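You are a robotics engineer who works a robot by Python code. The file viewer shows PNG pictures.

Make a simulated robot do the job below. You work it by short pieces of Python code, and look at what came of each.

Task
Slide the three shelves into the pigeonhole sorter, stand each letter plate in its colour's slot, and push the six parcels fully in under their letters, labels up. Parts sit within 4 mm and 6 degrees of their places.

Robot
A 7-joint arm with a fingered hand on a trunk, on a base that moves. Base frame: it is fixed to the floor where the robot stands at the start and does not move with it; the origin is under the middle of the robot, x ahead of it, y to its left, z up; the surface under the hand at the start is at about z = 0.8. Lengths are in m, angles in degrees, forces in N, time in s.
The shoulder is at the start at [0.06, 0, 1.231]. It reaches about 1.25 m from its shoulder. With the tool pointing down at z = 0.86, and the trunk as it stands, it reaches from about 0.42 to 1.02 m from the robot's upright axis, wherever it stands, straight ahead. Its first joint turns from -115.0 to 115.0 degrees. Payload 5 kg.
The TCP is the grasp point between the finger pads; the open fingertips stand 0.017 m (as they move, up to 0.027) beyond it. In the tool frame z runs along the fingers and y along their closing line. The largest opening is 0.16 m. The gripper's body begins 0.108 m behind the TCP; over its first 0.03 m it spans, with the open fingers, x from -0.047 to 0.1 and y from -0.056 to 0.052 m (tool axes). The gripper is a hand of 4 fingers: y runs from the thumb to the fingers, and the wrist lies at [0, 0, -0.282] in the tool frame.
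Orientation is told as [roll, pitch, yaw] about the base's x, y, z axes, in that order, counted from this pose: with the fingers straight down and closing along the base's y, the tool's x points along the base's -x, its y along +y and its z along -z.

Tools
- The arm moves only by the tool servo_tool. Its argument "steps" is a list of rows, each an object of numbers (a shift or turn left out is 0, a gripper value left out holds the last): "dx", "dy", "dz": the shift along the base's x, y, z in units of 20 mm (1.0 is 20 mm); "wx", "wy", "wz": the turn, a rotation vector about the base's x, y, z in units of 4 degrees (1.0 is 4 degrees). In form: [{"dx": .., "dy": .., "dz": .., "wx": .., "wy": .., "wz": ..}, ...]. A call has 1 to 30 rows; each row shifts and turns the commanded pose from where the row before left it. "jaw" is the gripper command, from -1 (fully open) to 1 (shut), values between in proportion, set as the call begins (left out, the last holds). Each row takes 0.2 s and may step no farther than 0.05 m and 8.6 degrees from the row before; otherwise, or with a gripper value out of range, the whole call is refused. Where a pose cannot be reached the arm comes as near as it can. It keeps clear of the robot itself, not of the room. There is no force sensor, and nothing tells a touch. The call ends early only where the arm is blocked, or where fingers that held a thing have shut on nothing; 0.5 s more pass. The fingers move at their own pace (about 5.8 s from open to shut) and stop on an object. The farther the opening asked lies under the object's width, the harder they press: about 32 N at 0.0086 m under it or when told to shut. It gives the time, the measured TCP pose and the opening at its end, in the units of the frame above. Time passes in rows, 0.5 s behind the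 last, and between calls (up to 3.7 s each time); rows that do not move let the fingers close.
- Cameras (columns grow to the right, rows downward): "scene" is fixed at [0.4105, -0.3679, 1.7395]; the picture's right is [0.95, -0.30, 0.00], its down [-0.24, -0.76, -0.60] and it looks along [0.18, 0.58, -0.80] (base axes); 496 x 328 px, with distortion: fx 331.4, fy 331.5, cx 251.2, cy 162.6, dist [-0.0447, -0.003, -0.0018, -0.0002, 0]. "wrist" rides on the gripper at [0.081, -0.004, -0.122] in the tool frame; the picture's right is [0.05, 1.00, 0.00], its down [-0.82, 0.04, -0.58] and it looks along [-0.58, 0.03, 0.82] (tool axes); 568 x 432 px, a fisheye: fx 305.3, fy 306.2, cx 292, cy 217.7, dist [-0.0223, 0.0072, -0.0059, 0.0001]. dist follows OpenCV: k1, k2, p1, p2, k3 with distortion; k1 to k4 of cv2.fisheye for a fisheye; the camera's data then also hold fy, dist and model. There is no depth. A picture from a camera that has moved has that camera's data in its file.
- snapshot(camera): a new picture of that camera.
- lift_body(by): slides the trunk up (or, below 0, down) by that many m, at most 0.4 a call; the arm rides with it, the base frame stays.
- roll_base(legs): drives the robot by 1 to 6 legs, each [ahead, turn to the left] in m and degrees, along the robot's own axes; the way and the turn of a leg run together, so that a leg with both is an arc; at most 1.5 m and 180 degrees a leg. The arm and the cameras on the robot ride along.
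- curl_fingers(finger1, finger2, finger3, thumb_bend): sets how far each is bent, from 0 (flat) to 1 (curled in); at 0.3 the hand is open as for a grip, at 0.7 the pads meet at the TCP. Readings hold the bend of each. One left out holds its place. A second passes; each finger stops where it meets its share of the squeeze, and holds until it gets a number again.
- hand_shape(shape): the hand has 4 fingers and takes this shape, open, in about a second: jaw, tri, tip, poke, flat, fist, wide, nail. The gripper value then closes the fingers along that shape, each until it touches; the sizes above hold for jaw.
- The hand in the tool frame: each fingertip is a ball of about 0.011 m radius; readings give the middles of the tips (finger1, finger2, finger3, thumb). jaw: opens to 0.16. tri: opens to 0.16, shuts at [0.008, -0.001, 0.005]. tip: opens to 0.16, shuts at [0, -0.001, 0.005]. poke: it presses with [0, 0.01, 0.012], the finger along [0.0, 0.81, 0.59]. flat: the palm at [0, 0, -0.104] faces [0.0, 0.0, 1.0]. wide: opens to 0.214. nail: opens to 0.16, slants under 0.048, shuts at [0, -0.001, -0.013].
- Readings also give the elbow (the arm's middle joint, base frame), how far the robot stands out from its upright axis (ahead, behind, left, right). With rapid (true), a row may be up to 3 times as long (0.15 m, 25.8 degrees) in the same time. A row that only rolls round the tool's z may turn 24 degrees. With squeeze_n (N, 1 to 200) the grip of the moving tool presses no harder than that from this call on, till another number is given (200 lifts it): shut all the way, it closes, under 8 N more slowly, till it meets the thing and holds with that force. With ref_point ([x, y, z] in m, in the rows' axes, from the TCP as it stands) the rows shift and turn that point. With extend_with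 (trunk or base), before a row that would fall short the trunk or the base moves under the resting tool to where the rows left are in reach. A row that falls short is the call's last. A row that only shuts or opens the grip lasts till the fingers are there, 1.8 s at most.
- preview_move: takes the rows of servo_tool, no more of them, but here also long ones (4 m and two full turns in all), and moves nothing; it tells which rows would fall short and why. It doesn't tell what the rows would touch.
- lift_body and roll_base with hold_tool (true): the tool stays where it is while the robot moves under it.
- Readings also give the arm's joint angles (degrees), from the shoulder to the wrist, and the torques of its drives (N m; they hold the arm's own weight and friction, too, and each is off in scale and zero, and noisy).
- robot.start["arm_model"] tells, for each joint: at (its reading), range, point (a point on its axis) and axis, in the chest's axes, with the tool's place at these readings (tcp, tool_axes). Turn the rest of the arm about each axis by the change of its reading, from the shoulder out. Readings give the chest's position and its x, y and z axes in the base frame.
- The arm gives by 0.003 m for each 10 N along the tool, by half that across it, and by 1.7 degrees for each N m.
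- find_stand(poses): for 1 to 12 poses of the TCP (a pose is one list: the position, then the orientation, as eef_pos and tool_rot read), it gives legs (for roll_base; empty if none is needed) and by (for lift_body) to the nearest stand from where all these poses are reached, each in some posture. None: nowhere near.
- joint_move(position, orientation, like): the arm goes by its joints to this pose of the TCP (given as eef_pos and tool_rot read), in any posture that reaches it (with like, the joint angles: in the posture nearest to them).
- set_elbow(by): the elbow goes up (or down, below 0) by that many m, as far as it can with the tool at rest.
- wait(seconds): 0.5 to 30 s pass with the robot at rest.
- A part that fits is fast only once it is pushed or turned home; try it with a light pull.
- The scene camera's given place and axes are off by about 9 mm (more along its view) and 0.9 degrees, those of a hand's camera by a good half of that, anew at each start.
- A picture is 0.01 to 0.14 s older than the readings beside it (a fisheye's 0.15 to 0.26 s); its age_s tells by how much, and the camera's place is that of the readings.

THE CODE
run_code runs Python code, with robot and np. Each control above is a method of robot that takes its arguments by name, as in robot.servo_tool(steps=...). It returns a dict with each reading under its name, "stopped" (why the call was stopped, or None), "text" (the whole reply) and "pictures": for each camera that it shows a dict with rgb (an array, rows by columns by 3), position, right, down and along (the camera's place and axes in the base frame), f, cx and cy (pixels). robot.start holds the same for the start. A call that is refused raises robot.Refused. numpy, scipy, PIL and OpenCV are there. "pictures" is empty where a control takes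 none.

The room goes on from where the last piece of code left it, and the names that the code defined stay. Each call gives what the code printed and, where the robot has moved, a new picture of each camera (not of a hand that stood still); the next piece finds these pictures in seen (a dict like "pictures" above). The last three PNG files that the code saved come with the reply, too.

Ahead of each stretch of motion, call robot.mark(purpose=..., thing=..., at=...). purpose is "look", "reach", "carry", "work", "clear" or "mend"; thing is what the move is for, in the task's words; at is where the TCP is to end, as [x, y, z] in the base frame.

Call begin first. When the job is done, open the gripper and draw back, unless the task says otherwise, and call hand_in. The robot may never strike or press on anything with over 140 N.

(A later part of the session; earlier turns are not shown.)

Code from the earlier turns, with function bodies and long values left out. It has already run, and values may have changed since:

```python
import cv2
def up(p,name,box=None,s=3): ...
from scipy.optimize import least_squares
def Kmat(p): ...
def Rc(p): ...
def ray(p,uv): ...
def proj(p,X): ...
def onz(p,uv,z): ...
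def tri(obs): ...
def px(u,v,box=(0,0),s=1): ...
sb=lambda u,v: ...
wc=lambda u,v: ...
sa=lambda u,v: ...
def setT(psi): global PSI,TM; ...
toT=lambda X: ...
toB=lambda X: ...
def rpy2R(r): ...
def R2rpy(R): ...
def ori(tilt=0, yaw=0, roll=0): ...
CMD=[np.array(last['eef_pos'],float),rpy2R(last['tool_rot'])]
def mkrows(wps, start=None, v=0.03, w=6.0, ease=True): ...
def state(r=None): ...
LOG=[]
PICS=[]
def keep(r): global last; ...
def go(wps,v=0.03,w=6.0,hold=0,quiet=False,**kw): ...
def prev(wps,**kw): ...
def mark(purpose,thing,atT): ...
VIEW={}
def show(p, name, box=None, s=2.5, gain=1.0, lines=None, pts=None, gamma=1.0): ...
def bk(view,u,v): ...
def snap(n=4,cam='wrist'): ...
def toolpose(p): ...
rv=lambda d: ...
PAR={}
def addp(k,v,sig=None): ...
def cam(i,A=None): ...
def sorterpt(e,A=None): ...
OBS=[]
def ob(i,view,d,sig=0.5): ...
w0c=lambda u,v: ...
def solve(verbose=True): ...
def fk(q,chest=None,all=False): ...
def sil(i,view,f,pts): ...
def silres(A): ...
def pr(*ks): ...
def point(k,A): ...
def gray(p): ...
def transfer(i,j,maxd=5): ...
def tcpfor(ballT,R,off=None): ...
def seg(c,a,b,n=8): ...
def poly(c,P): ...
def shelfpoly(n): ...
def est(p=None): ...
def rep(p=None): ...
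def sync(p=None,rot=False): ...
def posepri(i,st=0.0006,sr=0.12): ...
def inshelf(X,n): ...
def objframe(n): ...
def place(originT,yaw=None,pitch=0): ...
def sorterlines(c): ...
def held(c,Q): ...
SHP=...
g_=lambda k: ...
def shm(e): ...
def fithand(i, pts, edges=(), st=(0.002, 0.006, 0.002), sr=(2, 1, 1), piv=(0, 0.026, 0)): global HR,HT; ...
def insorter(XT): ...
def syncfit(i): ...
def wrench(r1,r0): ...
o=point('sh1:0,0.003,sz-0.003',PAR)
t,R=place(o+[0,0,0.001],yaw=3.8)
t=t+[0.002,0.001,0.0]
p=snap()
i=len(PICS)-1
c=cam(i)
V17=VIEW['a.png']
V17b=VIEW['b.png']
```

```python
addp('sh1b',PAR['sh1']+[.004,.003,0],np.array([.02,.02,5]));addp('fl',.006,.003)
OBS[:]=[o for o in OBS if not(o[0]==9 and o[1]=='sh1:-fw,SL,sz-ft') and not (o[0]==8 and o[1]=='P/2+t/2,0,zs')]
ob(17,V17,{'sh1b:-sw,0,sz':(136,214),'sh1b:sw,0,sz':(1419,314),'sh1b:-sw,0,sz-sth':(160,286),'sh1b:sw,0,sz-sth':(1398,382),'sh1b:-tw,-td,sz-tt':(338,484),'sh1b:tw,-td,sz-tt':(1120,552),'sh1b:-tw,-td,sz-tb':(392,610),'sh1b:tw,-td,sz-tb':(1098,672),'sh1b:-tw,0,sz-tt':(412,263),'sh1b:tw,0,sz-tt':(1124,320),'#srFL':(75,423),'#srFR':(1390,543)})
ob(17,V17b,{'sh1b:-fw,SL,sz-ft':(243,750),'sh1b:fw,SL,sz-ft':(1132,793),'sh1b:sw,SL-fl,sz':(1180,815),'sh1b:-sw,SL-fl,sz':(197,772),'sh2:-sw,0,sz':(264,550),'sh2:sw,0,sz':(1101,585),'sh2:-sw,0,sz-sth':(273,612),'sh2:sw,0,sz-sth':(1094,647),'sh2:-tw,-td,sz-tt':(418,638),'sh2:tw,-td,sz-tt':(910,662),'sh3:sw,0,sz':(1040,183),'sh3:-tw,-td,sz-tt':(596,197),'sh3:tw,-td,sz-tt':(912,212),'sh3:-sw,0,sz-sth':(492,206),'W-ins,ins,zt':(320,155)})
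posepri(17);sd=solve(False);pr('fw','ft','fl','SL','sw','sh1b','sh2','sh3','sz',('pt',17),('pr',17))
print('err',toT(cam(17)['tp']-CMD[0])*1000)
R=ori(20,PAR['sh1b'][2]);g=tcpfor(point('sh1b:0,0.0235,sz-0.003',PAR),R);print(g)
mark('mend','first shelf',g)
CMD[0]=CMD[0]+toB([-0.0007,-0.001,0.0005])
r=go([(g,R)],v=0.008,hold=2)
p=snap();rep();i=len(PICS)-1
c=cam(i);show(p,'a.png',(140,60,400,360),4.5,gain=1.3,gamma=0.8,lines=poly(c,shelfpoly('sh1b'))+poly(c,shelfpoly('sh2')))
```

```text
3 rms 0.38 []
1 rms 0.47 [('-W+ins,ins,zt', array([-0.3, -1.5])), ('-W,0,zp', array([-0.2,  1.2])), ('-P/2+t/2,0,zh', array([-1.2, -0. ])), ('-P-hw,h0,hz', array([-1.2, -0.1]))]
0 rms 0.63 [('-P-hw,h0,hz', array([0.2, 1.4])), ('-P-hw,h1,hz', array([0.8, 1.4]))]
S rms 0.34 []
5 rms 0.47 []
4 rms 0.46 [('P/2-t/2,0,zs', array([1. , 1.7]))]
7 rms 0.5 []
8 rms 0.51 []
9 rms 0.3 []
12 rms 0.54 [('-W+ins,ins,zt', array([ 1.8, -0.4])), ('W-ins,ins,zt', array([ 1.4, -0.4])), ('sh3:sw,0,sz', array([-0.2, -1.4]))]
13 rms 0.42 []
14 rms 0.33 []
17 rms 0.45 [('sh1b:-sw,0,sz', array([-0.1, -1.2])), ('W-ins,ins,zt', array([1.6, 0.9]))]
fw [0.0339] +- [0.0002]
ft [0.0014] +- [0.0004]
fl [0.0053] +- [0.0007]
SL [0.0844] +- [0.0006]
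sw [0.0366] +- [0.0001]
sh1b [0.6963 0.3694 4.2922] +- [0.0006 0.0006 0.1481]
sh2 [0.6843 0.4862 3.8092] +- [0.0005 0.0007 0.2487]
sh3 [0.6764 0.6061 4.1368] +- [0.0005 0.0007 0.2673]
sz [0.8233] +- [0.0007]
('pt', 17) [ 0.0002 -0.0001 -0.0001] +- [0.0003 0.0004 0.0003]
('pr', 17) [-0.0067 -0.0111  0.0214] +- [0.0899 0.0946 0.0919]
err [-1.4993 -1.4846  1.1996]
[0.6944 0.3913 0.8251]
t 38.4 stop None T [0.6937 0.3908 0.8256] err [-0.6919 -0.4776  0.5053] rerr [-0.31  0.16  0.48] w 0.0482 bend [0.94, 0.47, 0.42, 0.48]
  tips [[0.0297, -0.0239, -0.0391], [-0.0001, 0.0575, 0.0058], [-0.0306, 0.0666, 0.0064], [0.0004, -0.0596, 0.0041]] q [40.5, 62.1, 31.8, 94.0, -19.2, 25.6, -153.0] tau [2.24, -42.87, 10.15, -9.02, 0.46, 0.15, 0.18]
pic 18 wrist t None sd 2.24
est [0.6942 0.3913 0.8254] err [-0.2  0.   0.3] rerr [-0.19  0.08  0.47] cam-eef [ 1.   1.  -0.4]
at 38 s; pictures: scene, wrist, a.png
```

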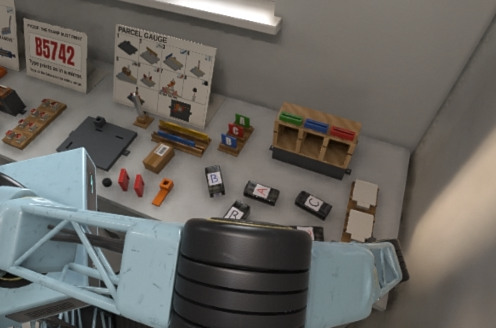

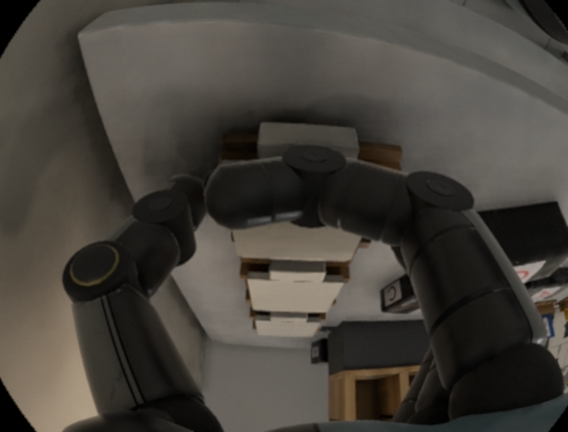

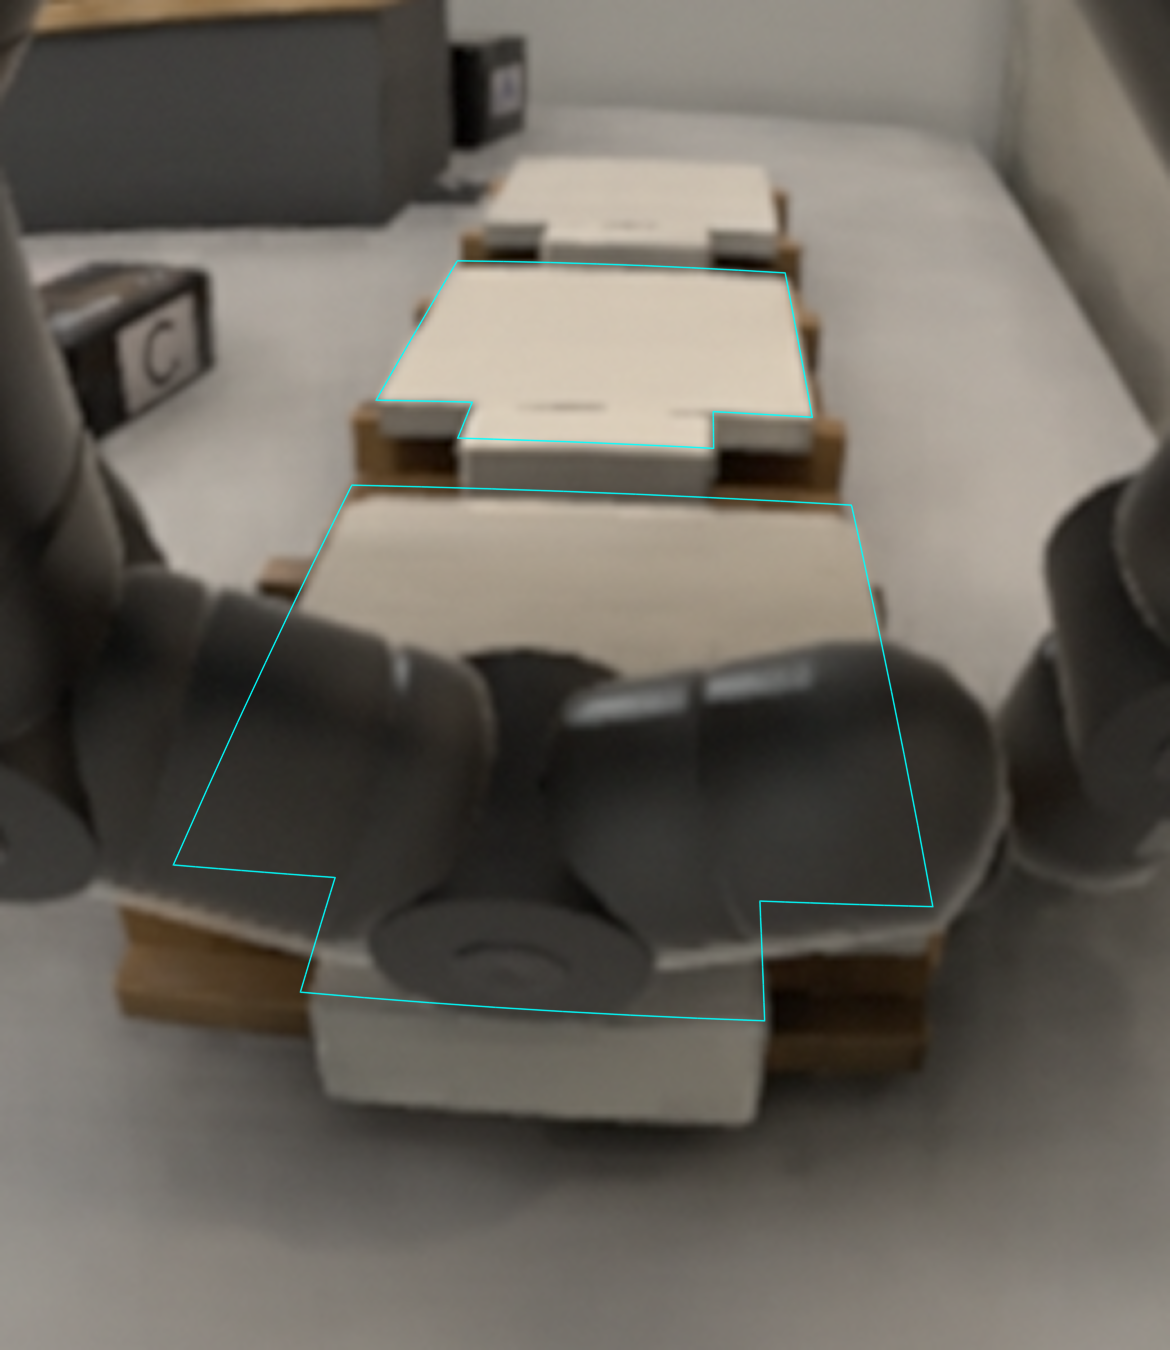

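```python
keep(robot.curl_fingers(finger2=0.555,thumb_bend=0.53));state()
posepri(18);c=cam(18);o,Ro=objframe('sh1b');HT,HR=c['tR'].T@(o-c['tp']),c['tR'].T@Ro
ZG=(g_('zs')+g_('zh'))/2;P_=g_('P');SL=g_('SL')
t,R2=place(sorterpt((P_-0.002,-SL-0.006,ZG-0.0005)));print(t)
mark('carry','first shelf',t)
r=go([(g+[0,0,0.003],R),(g+[0,0,0.03],R)],v=0.009)
p=snap(1);show(p,'a.png',(140,60,400,360),3,gain=1.3,gamma=0.8,lines=poly(c,shelfpoly('sh1b')))
```

```text
t 39.6 stop None T [0.6935 0.3907 0.826 ] err [-0.9095 -0.5288  0.9053] rerr [-0.31  0.16  0.48] w 0.0438 bend [0.94, 0.54, 0.42, 0.53]
  tips [[0.0297, -0.0239, -0.0391], [0.0001, 0.0431, 0.0066], [-0.0306, 0.0666, 0.0064], [0.0003, -0.048, 0.0054]] q [40.5, 62.1, 31.8, 93.9, -19.2, 25.7, -153.0] tau [2.52, -41.83, 9.7, -9.03, 0.31, -0.14, 0.16]
[0.5442 0.6064 0.9492]
t 41.0 stop None T [0.6935 0.3905 0.8534] err [-0.8584 -0.7465 -1.6947] rerr [-0.31  0.16  0.48] w 0.0437 bend [0.94, 0.54, 0.42, 0.53]
  tips [[0.0297, -0.0239, -0.0391], [0.0001, 0.0431, 0.0066], [-0.0306, 0.0666, 0.0064], [-0.0006, -0.0472, 0.0055]] q [41.4, 59.6, 33.0, 94.9, -18.8, 27.4, -152.5] tau [1.25, -42.28, 10.14, -9.3, 0.55, 0.09, 0.16]
pic 19 wrist t None sd 0.0
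at 41 s; pictures: scene, wrist, a.png
```

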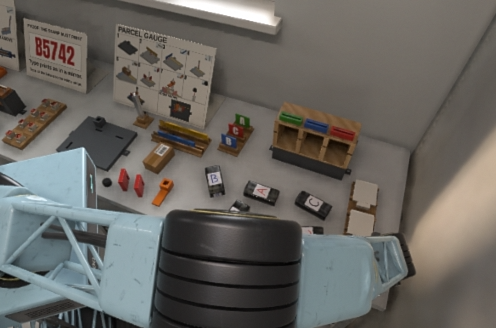

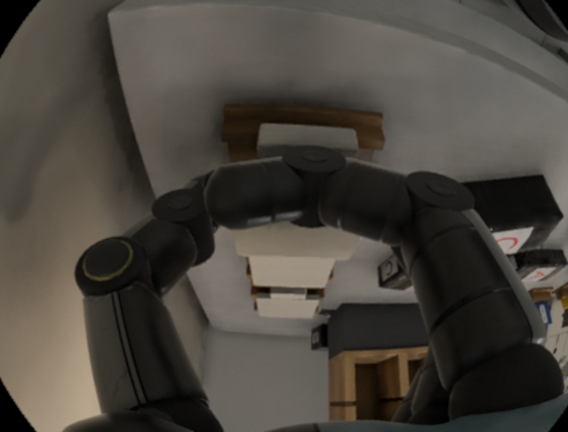

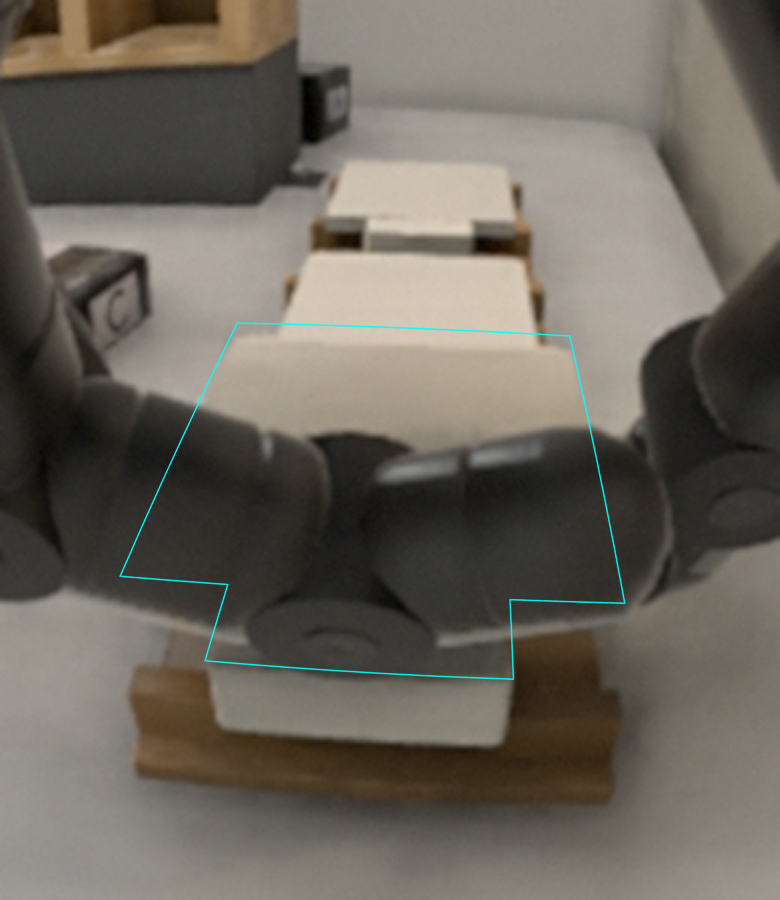

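```python
CMD[1]=est()[1]
t,R=place(sorterpt((P_-0.002,-SL-0.006,ZG+0.0005)))
r=go([([0.67,0.42,0.90],ori(20,3)),(t+[0.003,-0.035,-0.002],R),(t,R)],v=0.022,hold=3)
p=snap();rep();i=len(PICS)-1;REF=LOG[-1]
from scipy.ndimage import map_coordinates,gaussian_filter
def flipuv(uv): return np.array([567,431])-np.array(uv,float)
def mkmask(polys):
    m=np.ones((432,568),np.uint8)
    for P in polys: cv2.fillPoly(m,[np.round(flipuv(np.array(P)/2.5)).astype(np.int32)],0)
    return cv2.erode(m,np.ones((7,7),np.uint8))
MASK=mkmask([[(0,0),(1420,0),(1280,400),(1100,600),(930,650),(880,665),(700,680),(680,715),(580,715),(540,680),(420,650),(250,620),(60,260),(0,260)][0:0]+[(0,0),(450,0),(410,100),(350,190),(380,300),(440,440),(470,465),(590,510),(700,515),(760,520),(840,500),(880,470),(930,410),(1010,330),(900,90),(860,0),(1420,0),(1280,400),(1100,600),(930,650),(880,665),(700,680),(680,715),(580,715),(540,680),(420,650),(250,620),(60,260),(0,260)]])
def edgepts(p,f,segs,mask,rng=3,thr=4,step=2.5):
    # f: maps model points to pixels; gives (model point, edge pixel, normal, strength)
    im=255*(np.clip(p['rgb'],0,255)/255.)**0.9;out=[];s=np.arange(-rng-1,rng+1.01,0.25)
    for k,(a,b) in enumerate(segs):
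        a,b=np.array(a,float),np.array(b,float);L=np.linalg.norm(np.diff(f([a,b]),axis=0));n=int((L-3)/step)+1
        if L<3.5: continue
        ts=(np.arange(n)-(n-1)/2)*step/L+.5;Q=a+ts[:,None]*(b-a);U=f(Q);D=f(Q+(b-a)*1e-3)-U;D/=np.linalg.norm(D,axis=1)[:,None]
        for q,u,d in zip(Q,U,D):
            x,y=int(round(u[0])),int(round(u[1]))
            if not(5<x<im.shape[1]-6 and 5<y<im.shape[0]-6) or (mask is not None and not mask[y,x]): continue
            nn=np.array([-d[1],d[0]]);prof=0
            for o in (-1,0,1):
                P=u+o*d+s[:,None]*nn;prof=prof+np.stack([map_coordinates(im[...,ch],[P[:,1],P[:,0]],order=1) for ch in range(3)],1)/3
            gm=np.linalg.norm(gaussian_filter(prof,(2.2,0),order=(1,0),mode='nearest'),axis=1)*4/1.7
            j=4+np.argmax(gm[4:-4])
            if gm[j]<thr or gm[j]<=gm[j-1] or gm[j]<=gm[j+1]: continue
            off=s[j]+0.25*0.5*(gm[j-1]-gm[j+1])/(gm[j-1]-2*gm[j]+gm[j+1]);out.append((q,u+off*nn,nn,gm[j],k))
    return out
def edgefit(p,fx,segs,mask,sig,x0=None,rngs=(4,2.5,1.5),es=0.8,thr=4):
    sig=np.array(sig,float);x=np.zeros(len(sig)) if x0 is None else np.array(x0,float)
    for rng in rngs:
        E=edgepts(p,lambda Q:fx(x,np.array(Q)),segs,mask,rng,thr)
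        Q,U,N=[np.array([e[k] for e in E]) for k in range(3)];W=np.clip(np.array([e[3] for e in E])/12,0.4,1)
        rr=lambda y:np.r_[(lambda e:np.sign(e)*np.sqrt(2*0.25*np.log1p(e**2/0.5)))(((fx(y*sig,Q)-U)*N).sum(1))*W/es,y]
        o=least_squares(rr,x/sig);x=o.x*sig
    e=((fx(x,Q)-U)*N).sum(1);return x,E,e,np.sqrt(np.diag(np.linalg.inv(o.jac.T@o.jac)))*sig
def sortersegs():
    P,t,W,hw=g_('P'),g_('t'),g_('W'),g_('hw');S=[]
    for k in (-1.5,-.5,.5,1.5):
        l,r=k*P-t/2,k*P+t/2
        for z0,z1 in ((g_('zf'),g_('zs')),(g_('zh'),g_('zc'))): S+=[((l,0,z0),(l,0,z1)),((r,0,z0),(r,0,z1))]
        S+=[((l,0,g_('zh')),(r,0,g_('zh')))]
    for k in (-1,0,1):
        l,r=(k-.5)*P+t/2,(k+.5)*P-t/2;S+=[((l,0,g_('zc')),(r,0,g_('zc')))]
        l,r=k*P-hw,k*P+hw;h=g_('h0');S+=[((l,h,g_('zo')),(r,h,g_('zo'))),((l,h,g_('zo')),(l,h,g_('hz'))),((r,h,g_('zo')),(r,h,g_('hz')))]
    n=g_('ins');S+=[((-W+n,n,g_('zt')),(W-n,n,g_('zt'))),((-W,0,g_('zp')),(W,0,g_('zp')))]
    return [(toB(sorterpt(a)),toB(sorterpt(b))) for a,b in S]
def hullmask(m,c,XT,grow=7):
    k=np.zeros_like(m);cv2.fillConvexPoly(k,cv2.convexHull(np.round(proj(c,toB(XT))).astype(np.int32)),1);return m*(1-cv2.dilate(k,np.ones((grow,grow),np.uint8)))
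def locate(i,mask,segs=None,st=0.0008):
    posepri(i);t0,r0=PAR[('pt',i)].copy(),PAR[('pr',i)].copy()
    def fx(x,Q):
        A=dict(PAR);A[('pt',i)]=t0+x[:3];A[('pr',i)]=r0+x[3:];return proj(cam(i,A),Q)
    x,E,e,s=edgefit(PICS[i],fx,segs or sortersegs(),mask,[st]*3+[.13]*3)
    PAR[('pt',i)]=t0+x[:3];PAR[('pr',i)]=r0+x[3:]
    print('locate',i,'n',len(e),'mad',np.median(np.abs(e)).round(2),'d',(toT(x[:3])*1000).round(1),x[3:].round(2),'err',(toT(cam(i)['tp']-CMD[0])*1000).round(1));return E
def shelfsegs():
    P=['-sw,0,sz','-sw,SL-fl,sz','-fw,SL,sz-ft','fw,SL,sz-ft','sw,SL-fl,sz','sw,0,sz'];S=[(shm(a),shm(b)) for a,b in zip(P[:-1],P[1:])]
    P=['-tw,-td,sz-tt','-tw,-td,sz-tb','tw,-td,sz-tb','tw,-td,sz-tt'];S+=[(shm(a),shm(b)) for a,b in zip(P[:-1],P[1:])]
    return S
def inhand(i,segs,mask,st=(0.001,0.004,0.001),sr=(2,.7,1),piv=(0,0.024,0),x0=None,**kw):
    global HT,HR
    c=cam(i);piv=np.array(piv)
    def pose(x):
        R=HR@rv(x[3:]);return HT+x[:3]+HR@piv-R@piv,R
    def fx(x,Q):
        t,R=pose(x);return proj(c,c['tp']+(t+Q@R.T)@c['tR'].T)
    x,E,e,s=edgefit(PICS[i],fx,segs,mask,list(st)+list(sr),x0,**kw)
    print('inhand n',len(e),'mad',np.median(np.abs(e)).round(2),(x[:3]*1000).round(1),x[3:].round(2),'sd',(s[:3]*1000).round(1),s[3:].round(2));HT,HR=pose(x);return E
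SHB=np.array([[a,b,z] for a in(-.0365,.0365) for b in (0,.085) for z in (-.003,.003)]+[[a,-.015,z] for a in(-.02,.02) for z in (-.011,.003)])
def shelfcheck(i,col):
    E1=inhand(i,shelfsegs(),MASK);c=cam(i);E2=locate(i,hullmask(MASK,c,held(c,SHB)));c=cam(i)
    CN=[[-.0366,g_('SL'),0],[.0366,g_('SL'),0],[-.0366,0,0],[.0366,0,0]]
    d=insorter(held(c,CN))-[col*g_('P'),0,(g_('zs')+g_('zh'))/2];print((d*1000).round(1));print('tip',(d[:2].mean(0)*1000).round(1),'tab',(d[2:].mean(0)*1000).round(1))
    show(PICS[i],'a.png',(170,60,380,220),7,gain=1.3,gamma=0.8,lines=[seg(c,*held(c,[a,b])) for a,b in shelfsegs()]+[seg(c,toT(a),toT(b)) for a,b in sortersegs()])
    show(PICS[i],'b.png',(140,60,400,360),4.5,gain=1.3,gamma=0.8)
shelfcheck(i,1)
```

```text
t 44.7 stop None T [0.5435 0.6064 0.951 ] err [-0.6979 -0.001   0.7517] rerr [ 0.38  0.1  -0.13] w 0.0437 bend [0.94, 0.54, 0.42, 0.53]
  tips [[0.0297, -0.0239, -0.0391], [0.0001, 0.0431, 0.0066], [-0.0306, 0.0666, 0.0064], [-0.0006, -0.0472, 0.0055]] q [16.7, 47.6, 28.0, 99.6, -12.1, 23.5, -129.6] tau [2.82, -40.25, 8.36, -11.05, 0.42, -0.37, 0.07]
pic 20 wrist t None sd 2.02
est [0.5439 0.6068 0.9511] err [-0.3  0.4  0.8] rerr [ 0.38  0.1  -0.2 ] cam-eef [0.8 0.8 0.2]
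inhand n 115 mad 0.11 [0.  0.  0.4] [-0.92 -0.17 -0.06] sd [0.2 0.1 0.4] [0.17 0.21 0.13]
locate 20 n 382 mad 0.17 d [ 1.2 -0.2 -0.2] [ 0.1  -0.05  0.09] err [0.9 0.2 0.6]
[[-37.6  -5.5   0.2]
 [ 35.6  -5.7   0.3]
 [-37.8 -90.    0.9]
 [ 35.4 -90.2   0.9]]
tip [-1.  -5.6  0.3] tab [ -1.2 -90.1   0.9]
at 45 s; pictures: scene, wrist, a.png, b.png
```

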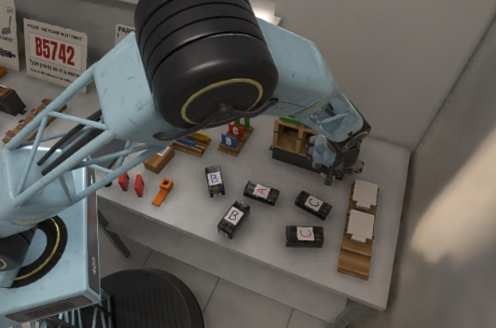

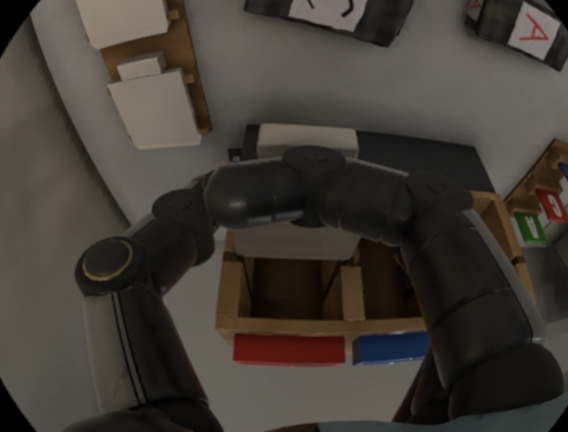

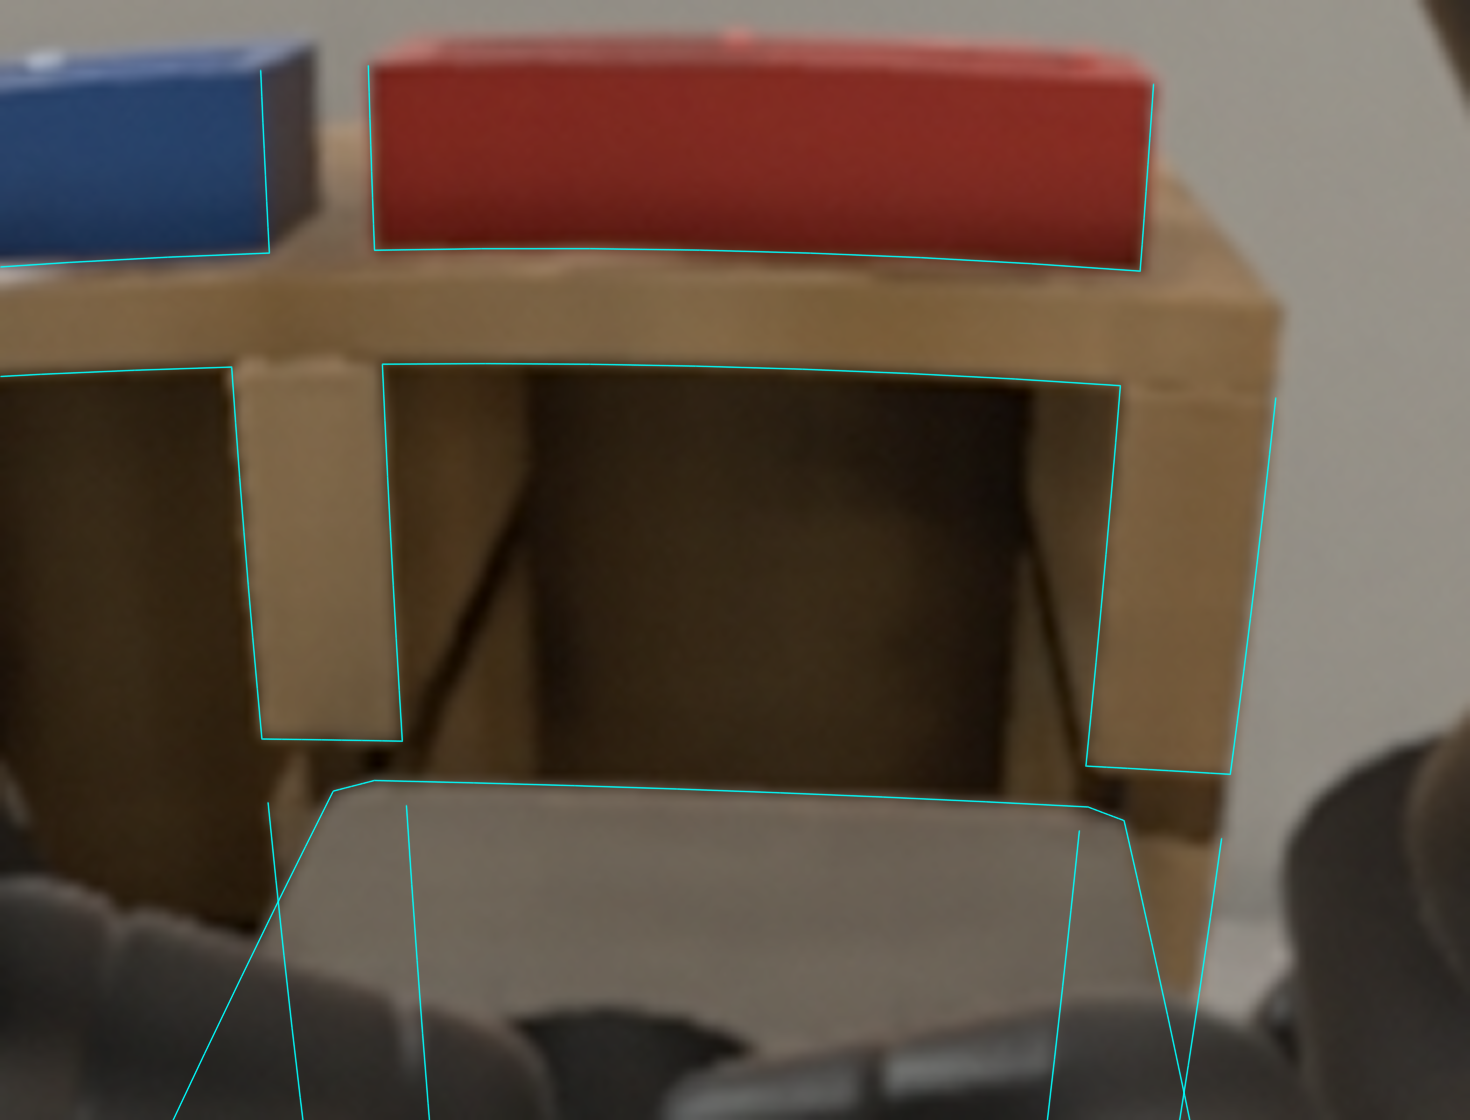

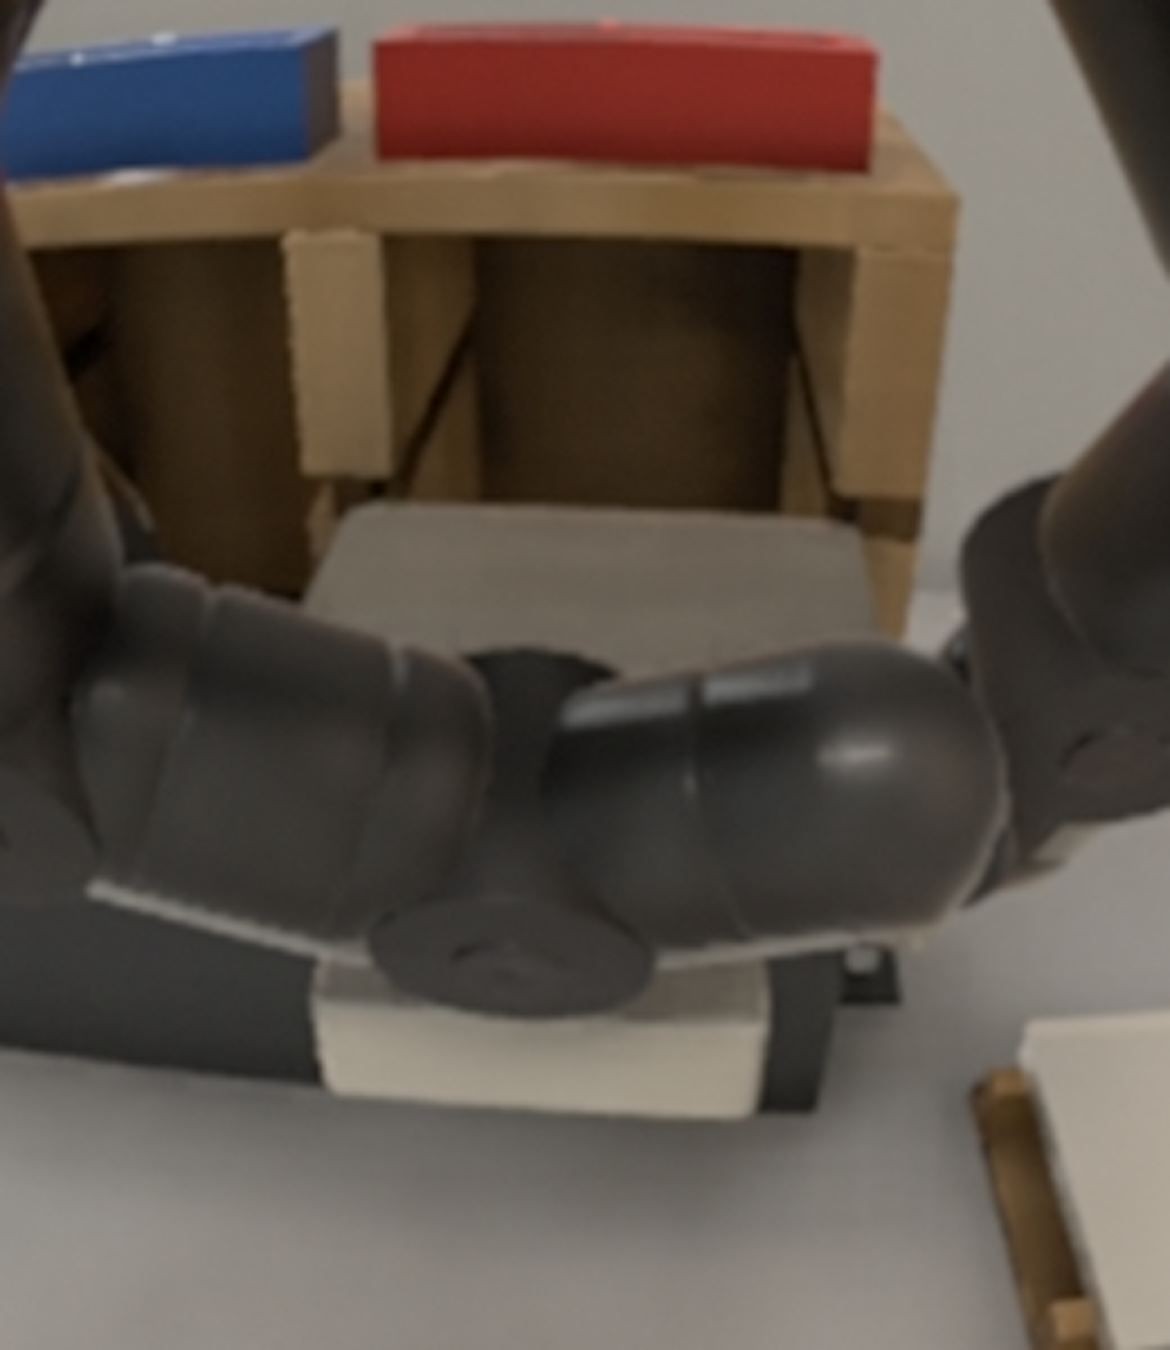

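```python
def nudge(d,v=0.003,hold=2,rot=None,**kw):
    d=rv([0,0,g_('ya')])@(np.array(d,float)/1000)
    R=CMD[1] if rot is None else rv(toB(rot))@CMD[1]
    r=go([(toT(CMD[0])+d,R)],v=v,hold=hold,**kw);print('force',wrench(LOG[-1],REF));return r
mark('work','first shelf',toT(CMD[0])+[0,0.03,0])
nudge([0.6,7,-0.2]);p=snap();rep();shelfcheck(len(PICS)-1,1)
```

```text
t 46.0 stop None T [0.5429 0.6139 0.9492] err [-1.7698  0.4977 -0.8483] rerr [ 0.38  0.1  -0.13] w 0.0437 bend [0.94, 0.54, 0.42, 0.53]
  tips [[0.0297, -0.0239, -0.0391], [0.0001, 0.0431, 0.0066], [-0.0306, 0.0666, 0.0064], [-0.0006, -0.0472, 0.0055]] q [16.0, 48.1, 27.8, 98.7, -12.2, 23.8, -129.2] tau [2.93, -41.06, 7.36, -11.08, 0.31, -0.28, 0.07]
force [ 0.4 -1.   0.5]
pic 21 wrist t None sd 2.46
est [0.5437 0.6137 0.9496] err [-1.1  0.3 -0.5] rerr [ 0.41  0.08 -0.2 ] cam-eef [ 1.4 -0.5  0.8]
inhand n 116 mad 0.09 [0.1 0.  0.1] [ 0.11 -0.04  0.03] sd [0.2 0.1 0.4] [0.17 0.21 0.13]
locate 21 n 430 mad 0.15 d [ 1.1  0.2 -0.1] [ 0.1  -0.01  0.11] err [ 0.   0.5 -0.5]
[[-37.9   1.7  -1.1]
 [ 35.3   1.5  -1. ]
 [-38.1 -82.8  -0.7]
 [ 35.1 -82.9  -0.6]]
tip [-1.3  1.6 -1.1] tab [ -1.5 -82.8  -0.6]
at 46 s; pictures: scene, wrist, a.png, b.png
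```

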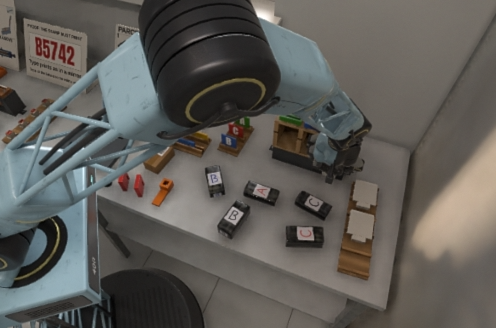

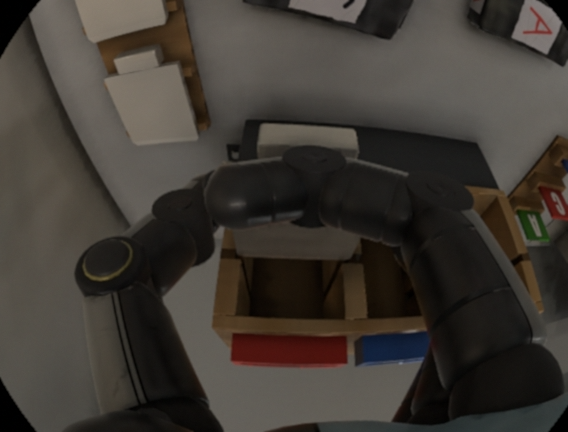

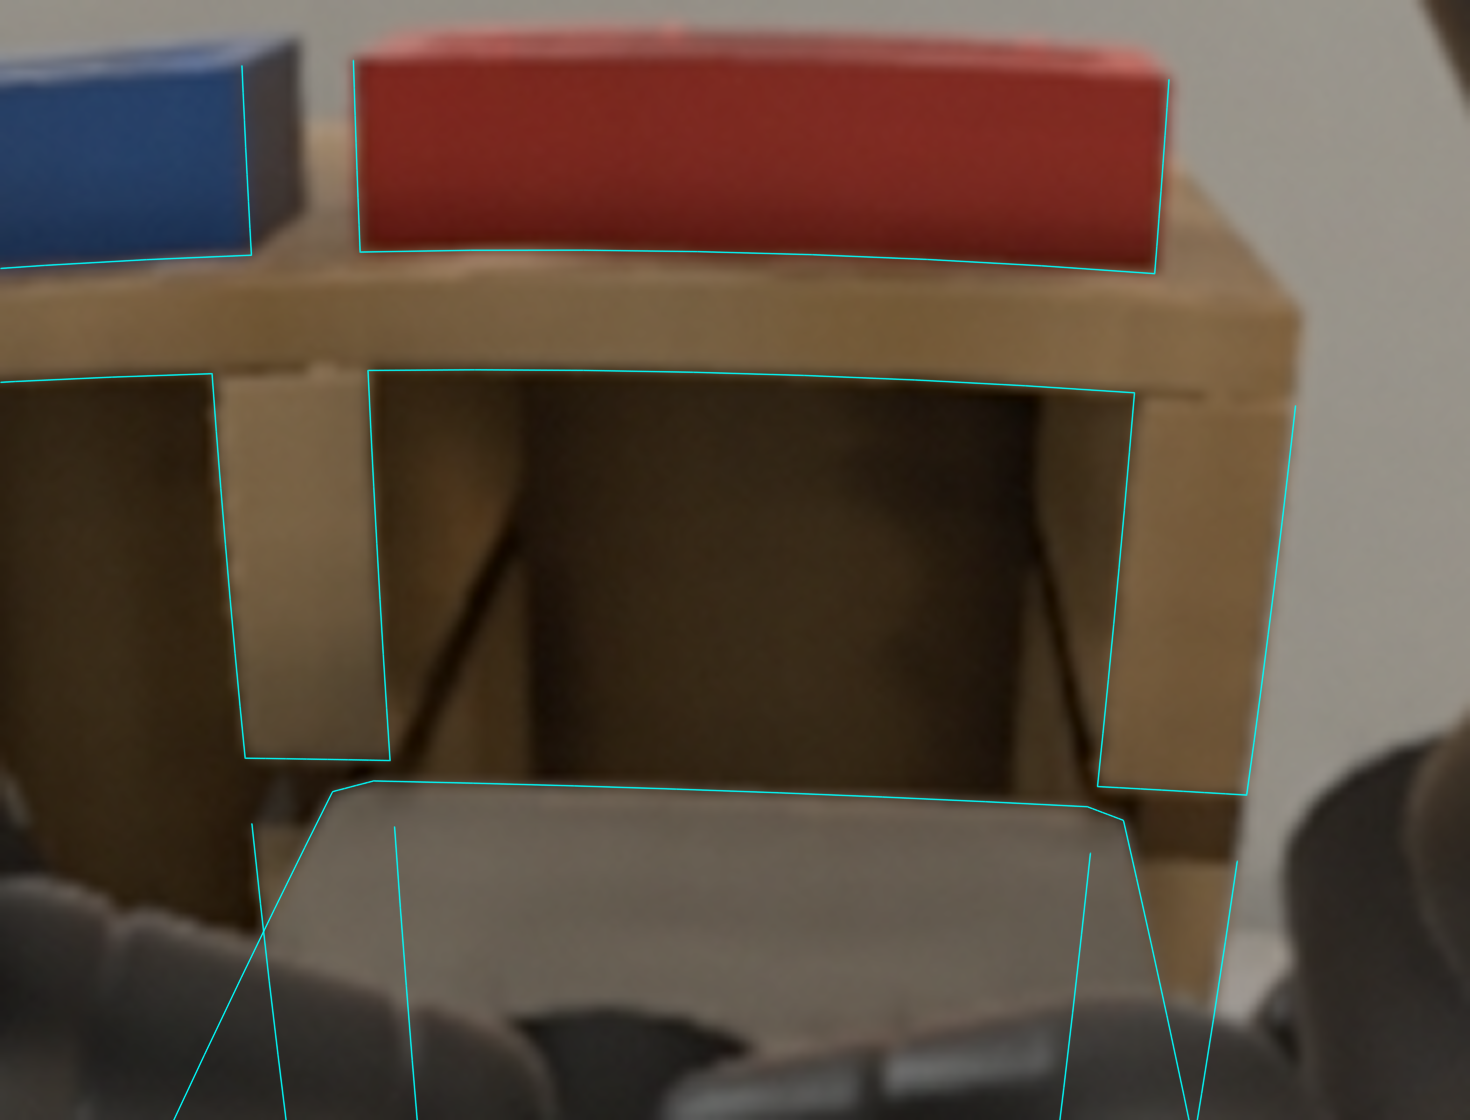

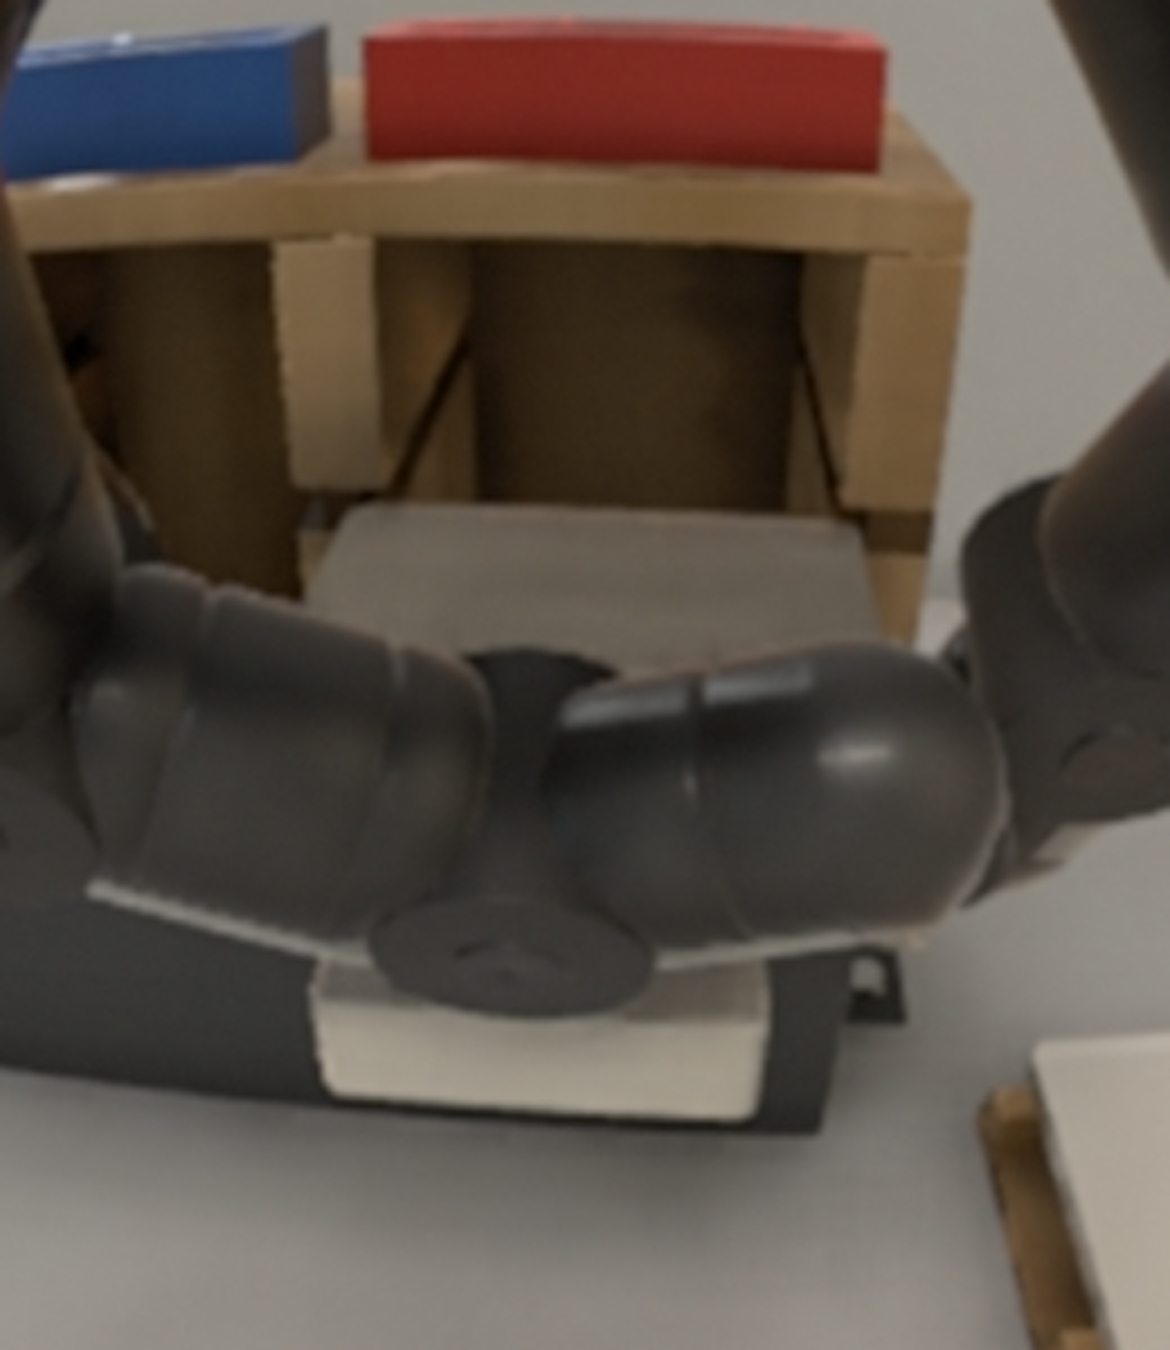

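```python
t=toT(CMD[0])
r=go([(t+[0.001,0.0015,0.0009],CMD[1]),(t+[0.001,0.007,0.0009],CMD[1])],v=0.002,hold=2);print('force',wrench(LOG[-1],REF))
p=snap();rep();shelfcheck(len(PICS)-1,1)
```

```text
t 47.5 stop None T [0.5457 0.621  0.9513] err [-0.0675  0.5651  0.3517] rerr [ 0.28  0.1  -0.13] w 0.0437 bend [0.94, 0.54, 0.42, 0.53]
  tips [[0.0297, -0.0239, -0.0391], [0.0001, 0.0431, 0.0066], [-0.0306, 0.0666, 0.0064], [-0.0006, -0.0472, 0.0055]] q [15.5, 48.4, 27.8, 97.6, -12.2, 24.4, -128.9] tau [1.72, -40.75, 7.74, -11.49, 0.3, -0.35, 0.08]
force [ 0.2 -0.1  0.1]
pic 22 wrist t None sd 3.41
est [0.5458 0.6212 0.9517] err [0.1 0.8 0.8] rerr [ 0.36  0.07 -0.16] cam-eef [0.3 0.4 0.9]
inhand n 112 mad 0.09 [-0.  0. -0.] [-0.31  0.03  0.01] sd [0.2 0.1 0.4] [0.17 0.24 0.12]
locate 22 n 431 mad 0.17 d [ 0.9 -0.1 -0.3] [ 0.1  -0.05  0.03] err [1.  0.6 0.5]
[[-35.9   8.8   0.5]
 [ 37.3   8.7   0.6]
 [-36.1 -75.6   1.4]
 [ 37.1 -75.8   1.5]]
tip [0.7 8.8 0.5] tab [  0.5 -75.7   1.5]
at 48 s; pictures: scene, wrist, a.png, b.png
```

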